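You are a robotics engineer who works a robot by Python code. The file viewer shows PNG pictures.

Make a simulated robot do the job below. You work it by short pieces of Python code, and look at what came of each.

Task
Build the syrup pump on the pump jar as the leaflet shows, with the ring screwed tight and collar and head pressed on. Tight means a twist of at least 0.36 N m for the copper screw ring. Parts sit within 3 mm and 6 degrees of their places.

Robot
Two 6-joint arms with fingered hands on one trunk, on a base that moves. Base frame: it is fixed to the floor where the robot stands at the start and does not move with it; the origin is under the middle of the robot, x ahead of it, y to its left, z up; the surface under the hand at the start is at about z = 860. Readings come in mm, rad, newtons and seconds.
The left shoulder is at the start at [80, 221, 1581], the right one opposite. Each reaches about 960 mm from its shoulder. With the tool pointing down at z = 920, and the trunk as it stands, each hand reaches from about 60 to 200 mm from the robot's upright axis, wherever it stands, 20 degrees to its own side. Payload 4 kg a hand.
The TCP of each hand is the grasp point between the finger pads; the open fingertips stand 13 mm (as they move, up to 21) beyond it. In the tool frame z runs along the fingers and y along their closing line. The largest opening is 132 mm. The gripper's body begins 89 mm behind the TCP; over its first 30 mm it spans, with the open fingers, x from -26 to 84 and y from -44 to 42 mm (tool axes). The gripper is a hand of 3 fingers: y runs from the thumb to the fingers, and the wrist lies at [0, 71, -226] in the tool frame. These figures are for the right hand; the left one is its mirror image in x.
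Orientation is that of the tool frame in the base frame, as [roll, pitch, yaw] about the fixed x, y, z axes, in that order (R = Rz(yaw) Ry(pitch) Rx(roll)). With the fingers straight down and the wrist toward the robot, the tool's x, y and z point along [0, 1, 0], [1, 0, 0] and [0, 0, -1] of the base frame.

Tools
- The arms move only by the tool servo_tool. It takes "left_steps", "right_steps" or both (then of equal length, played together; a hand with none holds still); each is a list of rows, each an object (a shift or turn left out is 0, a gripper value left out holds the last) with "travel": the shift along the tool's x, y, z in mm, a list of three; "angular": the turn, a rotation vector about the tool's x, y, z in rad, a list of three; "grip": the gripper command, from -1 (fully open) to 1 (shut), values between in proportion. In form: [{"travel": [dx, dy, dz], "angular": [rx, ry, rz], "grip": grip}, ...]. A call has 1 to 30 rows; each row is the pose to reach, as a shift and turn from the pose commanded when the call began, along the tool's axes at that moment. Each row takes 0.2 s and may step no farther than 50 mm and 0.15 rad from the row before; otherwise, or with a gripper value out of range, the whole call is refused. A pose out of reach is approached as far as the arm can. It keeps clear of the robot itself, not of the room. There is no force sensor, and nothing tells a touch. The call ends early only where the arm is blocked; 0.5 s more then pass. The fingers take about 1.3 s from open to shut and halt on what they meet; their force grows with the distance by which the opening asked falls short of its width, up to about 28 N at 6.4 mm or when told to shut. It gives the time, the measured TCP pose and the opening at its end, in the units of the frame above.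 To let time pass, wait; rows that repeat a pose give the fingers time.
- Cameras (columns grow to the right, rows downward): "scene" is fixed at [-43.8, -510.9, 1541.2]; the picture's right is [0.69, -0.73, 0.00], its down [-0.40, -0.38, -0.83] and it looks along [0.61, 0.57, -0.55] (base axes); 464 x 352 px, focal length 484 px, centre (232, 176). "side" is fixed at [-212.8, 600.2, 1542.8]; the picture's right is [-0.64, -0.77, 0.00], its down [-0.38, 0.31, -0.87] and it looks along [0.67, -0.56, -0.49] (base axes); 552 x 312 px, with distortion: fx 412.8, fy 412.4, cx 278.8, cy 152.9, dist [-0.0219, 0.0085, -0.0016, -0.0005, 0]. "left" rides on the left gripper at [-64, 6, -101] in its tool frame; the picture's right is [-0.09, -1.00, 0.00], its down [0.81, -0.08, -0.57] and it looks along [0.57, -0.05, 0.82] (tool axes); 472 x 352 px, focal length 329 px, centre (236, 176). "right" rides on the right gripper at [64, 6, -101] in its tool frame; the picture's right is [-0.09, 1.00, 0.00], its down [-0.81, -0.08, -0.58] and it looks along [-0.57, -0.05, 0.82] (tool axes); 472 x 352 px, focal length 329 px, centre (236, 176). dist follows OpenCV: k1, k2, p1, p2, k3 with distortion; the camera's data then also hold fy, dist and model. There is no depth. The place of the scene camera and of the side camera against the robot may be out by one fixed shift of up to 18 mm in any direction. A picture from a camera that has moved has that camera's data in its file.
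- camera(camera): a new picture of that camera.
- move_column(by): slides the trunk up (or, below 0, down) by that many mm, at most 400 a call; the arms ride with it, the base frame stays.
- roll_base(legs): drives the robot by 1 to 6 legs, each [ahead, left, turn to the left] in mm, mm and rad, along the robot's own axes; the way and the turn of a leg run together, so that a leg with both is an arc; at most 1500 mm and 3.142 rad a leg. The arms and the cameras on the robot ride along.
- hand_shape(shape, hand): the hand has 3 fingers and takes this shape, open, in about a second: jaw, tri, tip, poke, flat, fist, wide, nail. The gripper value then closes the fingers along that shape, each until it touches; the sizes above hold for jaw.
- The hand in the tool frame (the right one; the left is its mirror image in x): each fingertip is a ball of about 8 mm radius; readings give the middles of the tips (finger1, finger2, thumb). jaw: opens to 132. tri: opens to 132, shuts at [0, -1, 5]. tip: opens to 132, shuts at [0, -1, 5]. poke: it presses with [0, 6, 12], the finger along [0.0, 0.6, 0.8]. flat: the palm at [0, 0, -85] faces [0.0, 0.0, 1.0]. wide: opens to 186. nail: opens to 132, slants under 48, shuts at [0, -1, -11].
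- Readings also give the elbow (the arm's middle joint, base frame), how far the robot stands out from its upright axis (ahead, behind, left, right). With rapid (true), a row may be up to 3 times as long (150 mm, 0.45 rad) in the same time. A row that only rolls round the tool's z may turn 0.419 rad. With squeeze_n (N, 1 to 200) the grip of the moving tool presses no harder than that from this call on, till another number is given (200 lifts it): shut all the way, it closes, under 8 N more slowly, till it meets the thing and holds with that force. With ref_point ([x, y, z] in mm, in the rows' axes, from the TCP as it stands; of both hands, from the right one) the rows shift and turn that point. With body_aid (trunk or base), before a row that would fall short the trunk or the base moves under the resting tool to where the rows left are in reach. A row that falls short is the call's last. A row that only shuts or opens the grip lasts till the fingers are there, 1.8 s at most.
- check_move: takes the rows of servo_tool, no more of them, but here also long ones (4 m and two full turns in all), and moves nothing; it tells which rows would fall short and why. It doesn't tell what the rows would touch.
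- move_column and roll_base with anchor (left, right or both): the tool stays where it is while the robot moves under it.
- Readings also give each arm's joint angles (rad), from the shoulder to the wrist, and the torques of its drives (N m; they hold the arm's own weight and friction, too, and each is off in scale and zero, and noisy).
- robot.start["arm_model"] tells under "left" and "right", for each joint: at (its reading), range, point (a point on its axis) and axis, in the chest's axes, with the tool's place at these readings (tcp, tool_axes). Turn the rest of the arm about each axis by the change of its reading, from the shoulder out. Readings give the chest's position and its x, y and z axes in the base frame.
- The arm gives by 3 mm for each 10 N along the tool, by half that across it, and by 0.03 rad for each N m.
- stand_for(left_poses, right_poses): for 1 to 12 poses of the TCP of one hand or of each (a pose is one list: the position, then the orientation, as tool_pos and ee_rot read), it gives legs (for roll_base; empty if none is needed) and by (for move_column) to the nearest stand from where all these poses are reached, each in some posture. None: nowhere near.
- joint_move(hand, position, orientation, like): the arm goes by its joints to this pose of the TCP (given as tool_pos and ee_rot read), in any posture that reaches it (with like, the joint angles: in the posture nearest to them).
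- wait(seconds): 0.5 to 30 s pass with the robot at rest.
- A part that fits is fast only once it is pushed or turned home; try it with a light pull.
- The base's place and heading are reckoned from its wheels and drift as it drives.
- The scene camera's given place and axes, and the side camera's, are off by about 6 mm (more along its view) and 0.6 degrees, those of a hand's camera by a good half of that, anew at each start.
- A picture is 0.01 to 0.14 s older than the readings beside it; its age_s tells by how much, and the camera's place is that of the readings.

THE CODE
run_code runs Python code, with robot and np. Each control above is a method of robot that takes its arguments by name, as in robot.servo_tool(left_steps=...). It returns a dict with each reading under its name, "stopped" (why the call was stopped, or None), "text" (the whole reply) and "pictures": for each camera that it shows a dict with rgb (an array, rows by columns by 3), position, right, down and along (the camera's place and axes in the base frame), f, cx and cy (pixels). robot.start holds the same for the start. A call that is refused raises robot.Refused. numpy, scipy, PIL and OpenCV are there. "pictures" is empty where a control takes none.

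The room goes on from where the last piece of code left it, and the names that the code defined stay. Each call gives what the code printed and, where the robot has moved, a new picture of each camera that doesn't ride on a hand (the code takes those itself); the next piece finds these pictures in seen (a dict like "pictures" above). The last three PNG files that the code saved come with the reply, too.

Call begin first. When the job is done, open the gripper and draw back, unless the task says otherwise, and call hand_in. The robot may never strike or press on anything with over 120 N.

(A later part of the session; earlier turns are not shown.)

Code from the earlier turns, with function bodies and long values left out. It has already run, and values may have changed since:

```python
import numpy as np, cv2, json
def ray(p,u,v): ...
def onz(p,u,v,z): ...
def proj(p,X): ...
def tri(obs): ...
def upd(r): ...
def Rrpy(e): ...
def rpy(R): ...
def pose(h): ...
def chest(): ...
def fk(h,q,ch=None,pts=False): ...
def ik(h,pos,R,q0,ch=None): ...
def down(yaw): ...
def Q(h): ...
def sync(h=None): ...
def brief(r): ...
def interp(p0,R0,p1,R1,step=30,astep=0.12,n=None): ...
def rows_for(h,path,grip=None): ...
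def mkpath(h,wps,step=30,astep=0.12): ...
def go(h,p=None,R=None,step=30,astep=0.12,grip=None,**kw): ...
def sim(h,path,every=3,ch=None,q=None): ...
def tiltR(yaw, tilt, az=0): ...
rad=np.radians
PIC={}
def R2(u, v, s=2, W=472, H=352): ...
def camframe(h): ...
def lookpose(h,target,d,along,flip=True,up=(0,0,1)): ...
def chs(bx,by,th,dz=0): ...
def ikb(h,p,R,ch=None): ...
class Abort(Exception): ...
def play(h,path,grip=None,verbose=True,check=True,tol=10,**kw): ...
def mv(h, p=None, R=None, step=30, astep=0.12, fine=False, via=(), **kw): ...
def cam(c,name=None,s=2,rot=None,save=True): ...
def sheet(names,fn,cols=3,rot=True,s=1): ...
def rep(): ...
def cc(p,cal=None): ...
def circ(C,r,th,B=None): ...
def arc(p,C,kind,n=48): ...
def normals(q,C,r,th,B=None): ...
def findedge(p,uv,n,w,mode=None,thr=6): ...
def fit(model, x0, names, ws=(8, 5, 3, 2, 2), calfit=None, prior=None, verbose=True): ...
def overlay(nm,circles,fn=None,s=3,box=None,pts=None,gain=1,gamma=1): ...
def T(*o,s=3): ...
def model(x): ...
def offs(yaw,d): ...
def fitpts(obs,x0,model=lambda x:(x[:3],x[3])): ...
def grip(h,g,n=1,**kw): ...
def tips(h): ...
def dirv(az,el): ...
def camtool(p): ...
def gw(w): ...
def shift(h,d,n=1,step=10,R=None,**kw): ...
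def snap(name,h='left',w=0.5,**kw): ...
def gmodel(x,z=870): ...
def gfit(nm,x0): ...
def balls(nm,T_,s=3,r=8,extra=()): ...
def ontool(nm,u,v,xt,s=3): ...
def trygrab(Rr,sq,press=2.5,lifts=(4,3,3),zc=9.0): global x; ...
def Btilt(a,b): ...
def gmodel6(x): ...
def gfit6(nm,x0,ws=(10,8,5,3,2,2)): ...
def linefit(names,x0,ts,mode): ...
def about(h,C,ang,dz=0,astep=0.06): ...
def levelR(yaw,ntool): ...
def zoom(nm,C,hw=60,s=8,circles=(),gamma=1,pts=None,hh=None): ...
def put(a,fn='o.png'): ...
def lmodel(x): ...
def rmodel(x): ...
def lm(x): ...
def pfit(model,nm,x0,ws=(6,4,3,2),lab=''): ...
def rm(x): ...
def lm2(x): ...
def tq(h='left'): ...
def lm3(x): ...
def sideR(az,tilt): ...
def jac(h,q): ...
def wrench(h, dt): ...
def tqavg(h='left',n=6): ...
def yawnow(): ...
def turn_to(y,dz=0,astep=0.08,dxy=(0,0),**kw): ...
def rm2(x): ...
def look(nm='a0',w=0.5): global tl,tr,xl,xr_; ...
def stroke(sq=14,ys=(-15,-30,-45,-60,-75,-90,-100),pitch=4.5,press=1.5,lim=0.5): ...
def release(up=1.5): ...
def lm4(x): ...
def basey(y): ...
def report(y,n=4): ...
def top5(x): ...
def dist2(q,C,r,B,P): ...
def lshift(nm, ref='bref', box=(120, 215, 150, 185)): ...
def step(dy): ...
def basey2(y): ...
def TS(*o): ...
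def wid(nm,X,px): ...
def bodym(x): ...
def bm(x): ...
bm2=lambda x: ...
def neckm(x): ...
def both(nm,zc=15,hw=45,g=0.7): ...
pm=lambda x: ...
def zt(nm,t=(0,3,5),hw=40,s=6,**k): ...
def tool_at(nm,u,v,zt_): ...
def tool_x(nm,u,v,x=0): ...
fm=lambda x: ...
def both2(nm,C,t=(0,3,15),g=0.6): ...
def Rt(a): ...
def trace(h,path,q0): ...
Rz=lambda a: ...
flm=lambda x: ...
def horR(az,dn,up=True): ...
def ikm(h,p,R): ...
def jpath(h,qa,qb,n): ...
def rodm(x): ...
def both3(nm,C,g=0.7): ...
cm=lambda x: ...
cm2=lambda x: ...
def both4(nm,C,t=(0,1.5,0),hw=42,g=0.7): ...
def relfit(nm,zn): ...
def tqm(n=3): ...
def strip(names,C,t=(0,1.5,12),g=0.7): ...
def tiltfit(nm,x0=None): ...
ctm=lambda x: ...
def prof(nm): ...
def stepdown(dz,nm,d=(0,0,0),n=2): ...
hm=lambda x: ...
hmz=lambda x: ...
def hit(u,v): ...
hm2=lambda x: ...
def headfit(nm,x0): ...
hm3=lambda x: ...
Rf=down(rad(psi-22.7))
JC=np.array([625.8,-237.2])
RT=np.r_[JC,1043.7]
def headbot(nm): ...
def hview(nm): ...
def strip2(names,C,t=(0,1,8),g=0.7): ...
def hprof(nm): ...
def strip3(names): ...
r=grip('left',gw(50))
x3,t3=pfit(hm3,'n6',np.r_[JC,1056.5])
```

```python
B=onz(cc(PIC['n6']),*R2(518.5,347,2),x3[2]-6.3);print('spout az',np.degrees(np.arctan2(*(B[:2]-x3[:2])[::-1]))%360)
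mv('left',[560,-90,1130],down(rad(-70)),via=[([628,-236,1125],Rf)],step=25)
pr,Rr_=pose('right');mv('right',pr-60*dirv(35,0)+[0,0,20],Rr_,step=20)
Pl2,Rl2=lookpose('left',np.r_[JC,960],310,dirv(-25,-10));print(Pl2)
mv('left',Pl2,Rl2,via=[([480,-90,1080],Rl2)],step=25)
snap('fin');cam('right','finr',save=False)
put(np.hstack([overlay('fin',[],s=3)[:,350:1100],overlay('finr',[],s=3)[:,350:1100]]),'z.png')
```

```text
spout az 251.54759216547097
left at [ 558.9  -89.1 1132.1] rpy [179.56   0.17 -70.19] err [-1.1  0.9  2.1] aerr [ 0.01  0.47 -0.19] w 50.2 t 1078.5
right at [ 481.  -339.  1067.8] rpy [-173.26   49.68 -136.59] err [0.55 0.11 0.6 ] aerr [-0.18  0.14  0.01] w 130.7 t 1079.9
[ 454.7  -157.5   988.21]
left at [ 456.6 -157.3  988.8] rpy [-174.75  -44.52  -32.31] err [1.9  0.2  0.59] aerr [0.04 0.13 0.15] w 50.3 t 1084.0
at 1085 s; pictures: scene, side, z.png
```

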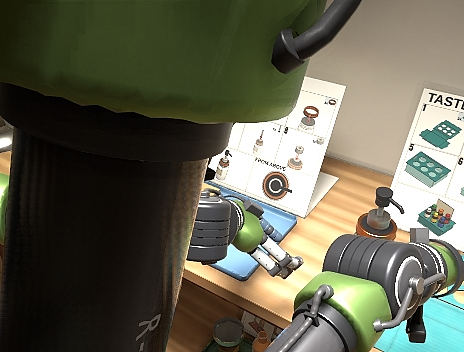

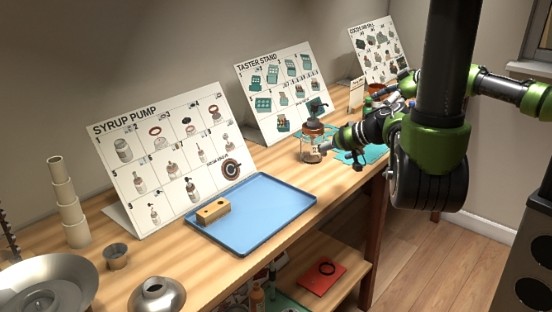

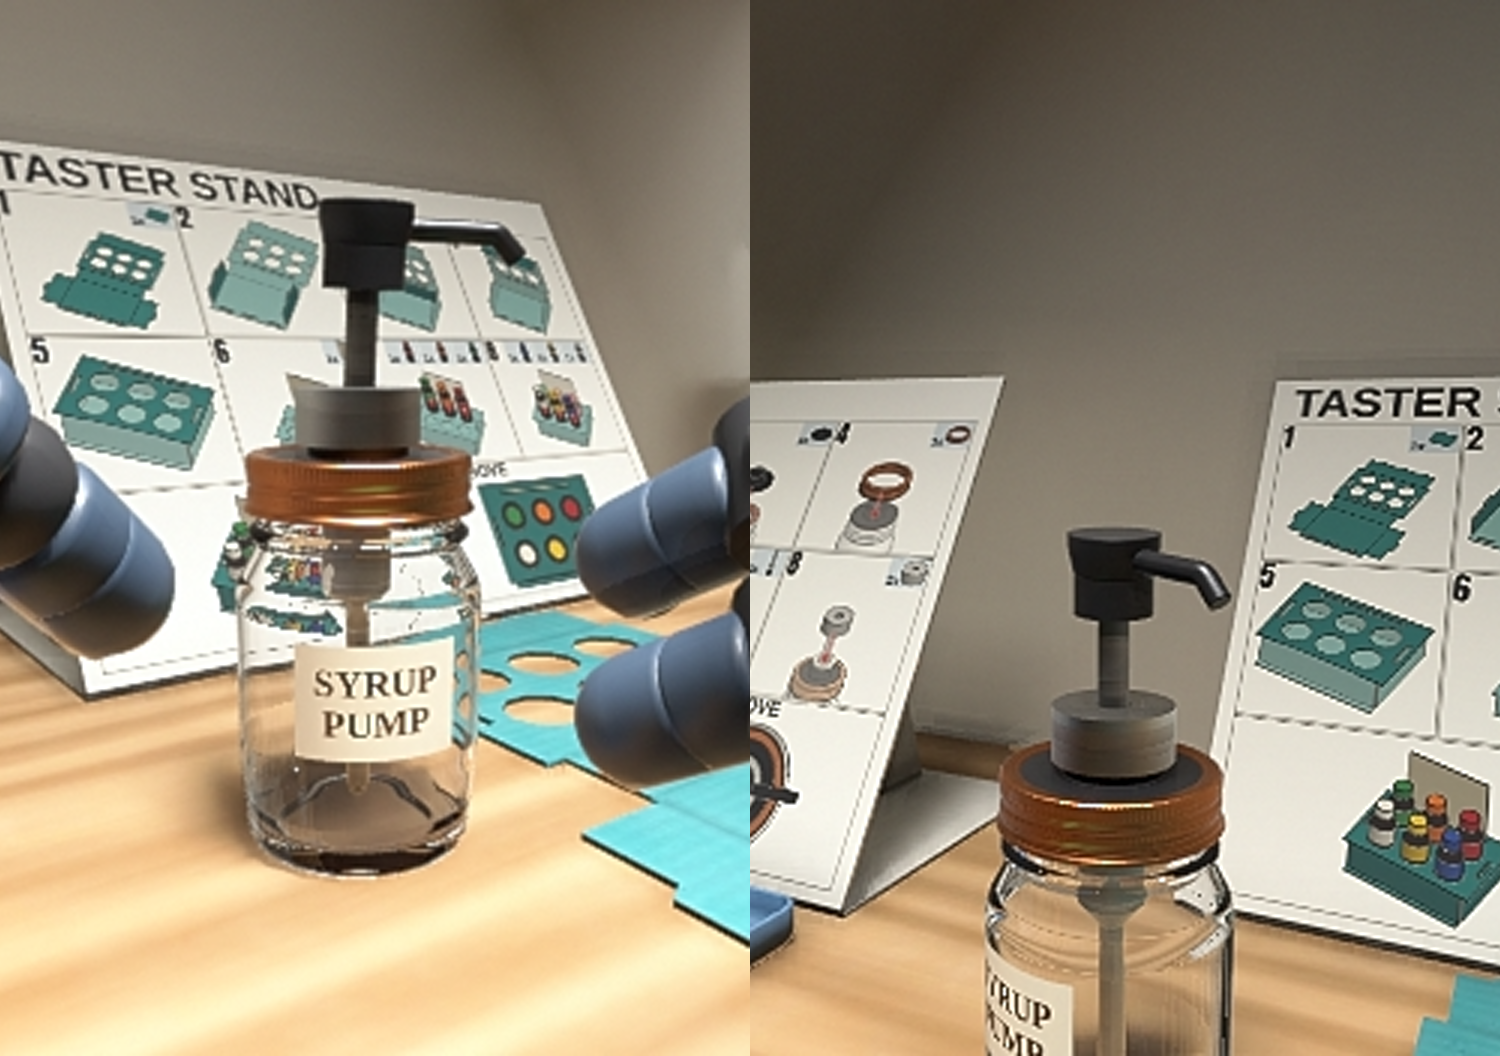

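```python
def sil(nm,C,r,z0,z1,w=4,n=9):
    p=PIC[nm];q=cc(p);o=np.array(q['position']);v=C[:2]-o[:2];D=np.linalg.norm(v);v/=D;u=np.array([v[1],-v[0]]);out=[]
    for sg in (-1,1):
        s=r/D;pt=C[:2]+r*(sg*u*np.sqrt(1-s*s)-v*s);zs=np.linspace(z0,z1,n)
        X=np.c_[np.tile(pt,(n,1)),zs];uv=proj(q,X);uv2=proj(q,X+np.r_[u,0]);sc=np.linalg.norm(uv2-uv,axis=1);nn=(uv2-uv)/sc[:,None]
        e,ok=findedge(p,uv,nn,w,None,thr=3);d=((e-uv)*nn).sum(1)/sc;out.append(np.median(d[ok]) if ok.sum()>2 else np.nan)
    return u,(out[0]+out[1])/2,r+(out[1]-out[0])/2
PARTS=[('glass',37.9,885,935),('ring',36.6,975,981),('collar',19.5,989,1001),('rod',4.6,1008,1026),('head',12.0,1034,1042)]
def report(nm,C):
    res={}
    for name,r,z0,z1 in PARTS:
        u,d,rr=sil(nm,np.array(C,float),r,z0,z1,w=4 if r>6 else 3.5);res[name]=d;print(nm,name,'off',round(d,2),'r',round(rr,2))
    return u,res
JC2=np.array([627.5,-237.0])
u1,r1_=report('fin',JC2);u2,r2_=report('finr',JC2+1.5*dirv(-55,0)[:2]);print(u1,u2)
q=cc(PIC['fin']);Cj=JC2+u1*r1_['glass'];Rj_=37.9
e=[hit(295+350,705),hit(452+350,700),hit(314+350,685),hit(437+350,680)];print(e,(e[0]+e[1])/2,(e[2]+e[3])/2)
```

```text
fin glass off -1.26 r 37.61
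fin ring off -1.05 r 34.44
fin collar off -1.5 r 19.15
fin rod off -0.79 r 4.66
fin head off 0.08 r 12.26
finr glass off 0.99 r 37.54
finr ring off 0.64 r 34.06
finr collar off 1.59 r 18.85
finr rod off 1.28 r 4.65
finr head off 1.21 r 11.91
[-0.43 -0.9 ] [ 0.57 -0.82]
[np.float64(127.1647433610572), np.float64(202.33999733708362), np.float64(136.2978627879971), np.float64(192.3121144325064)] 164.75237034907042 164.30498861025177
at 1085 s; pictures: none, as the robot has not moved
```

```python
mv('left',[420,40,1020],tiltR(rad(-10),rad(40),rad(-10)),step=25)
grip('left',-1)
pr,Rr_=pose('right');mv('right',pr+[-50,-10,20],Rr_,step=20)
upd(robot.wait(seconds=2))
s1=robot.camera(camera='side')['pictures']['side']['rgb'];s0=robot.start['pictures']['side']['rgb']
im=np.vstack([s0,s1]).astype(np.uint8);put(cv2.resize(im,None,fx=2.4,fy=2.4,interpolation=cv2.INTER_CUBIC),'z.png')
cam('right','endr',s=2)
```

```text
left at [ 419.6   36.3 1019.4] rpy [179.79 -40.28  -9.97] err [-0.4 -3.7 -0.6] aerr [-0.2  -0.25 -0.1 ] w 50.3 t 1086.9
right at [ 430.  -350.8 1088.6] rpy [-173.15   49.9  -136.59] err [-0.6 -2.2  0.4] aerr [0. 0. 0.] w 130.7 t 1089.9
at 1092 s; pictures: scene, side, z.png, endr.png
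```

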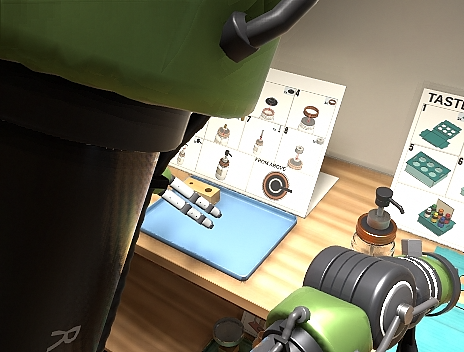

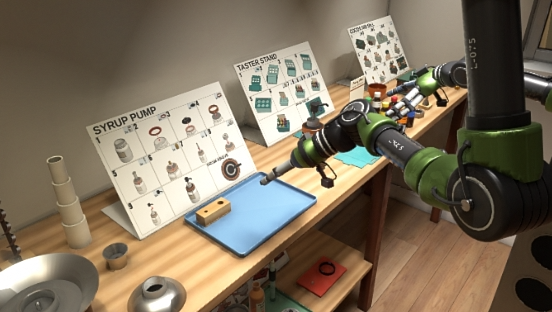

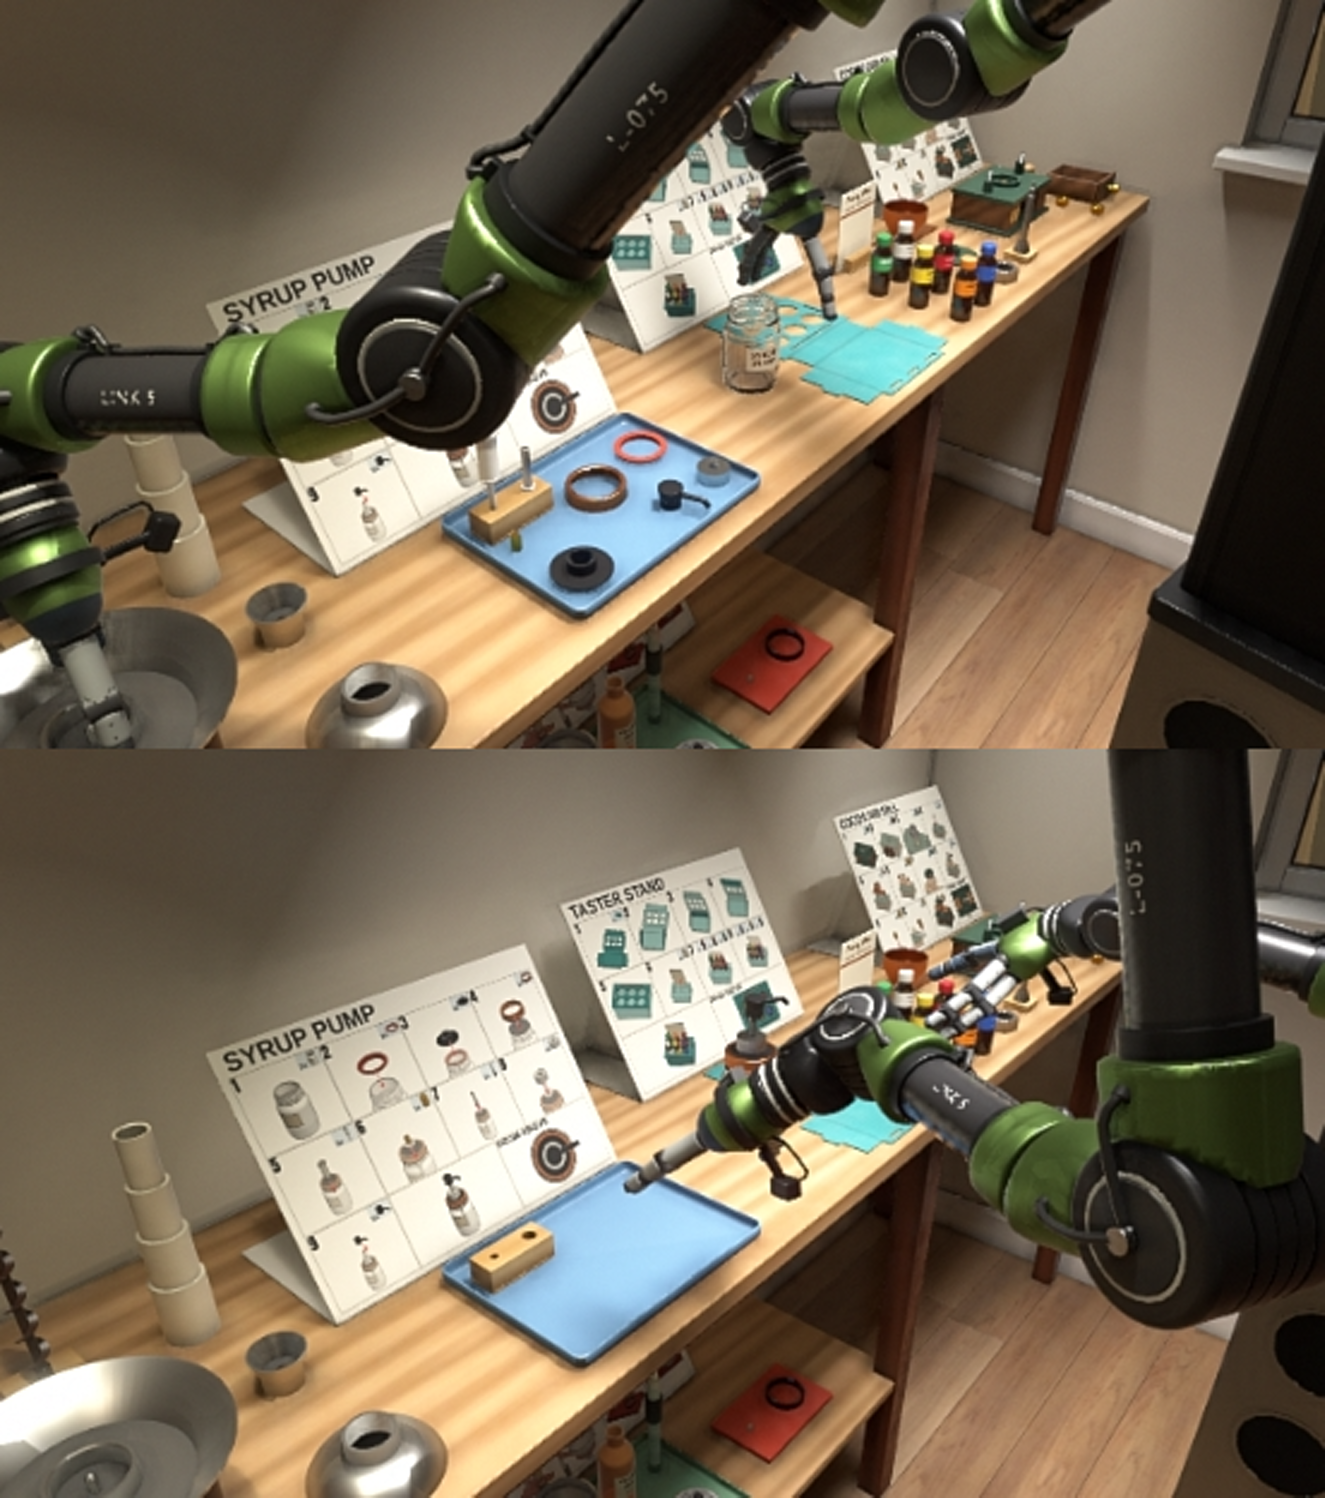

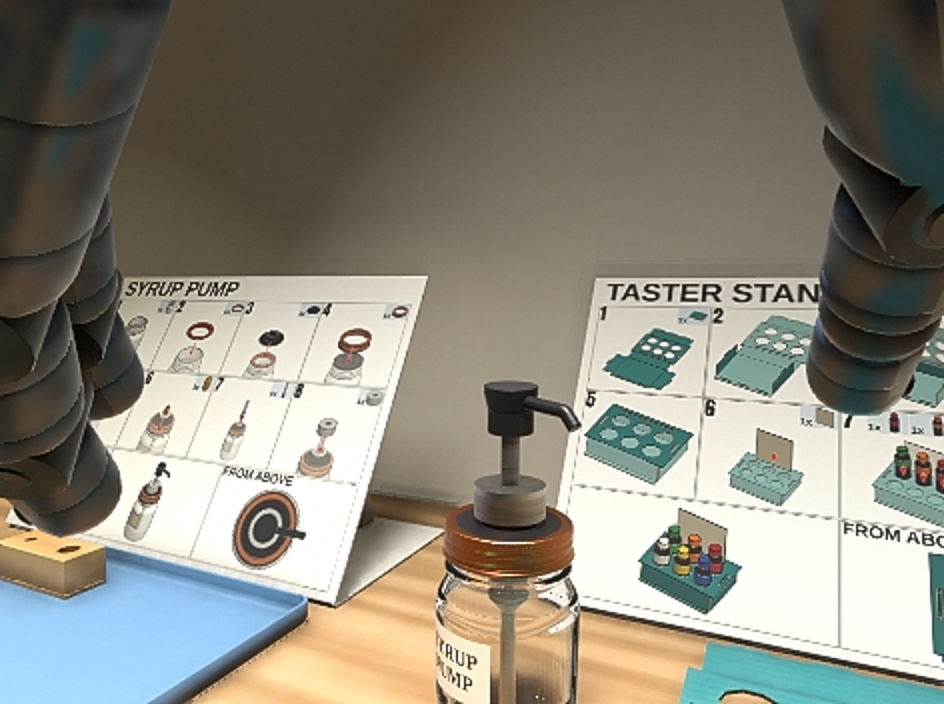

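Request:
hand_in()

```text
Handed in.
```

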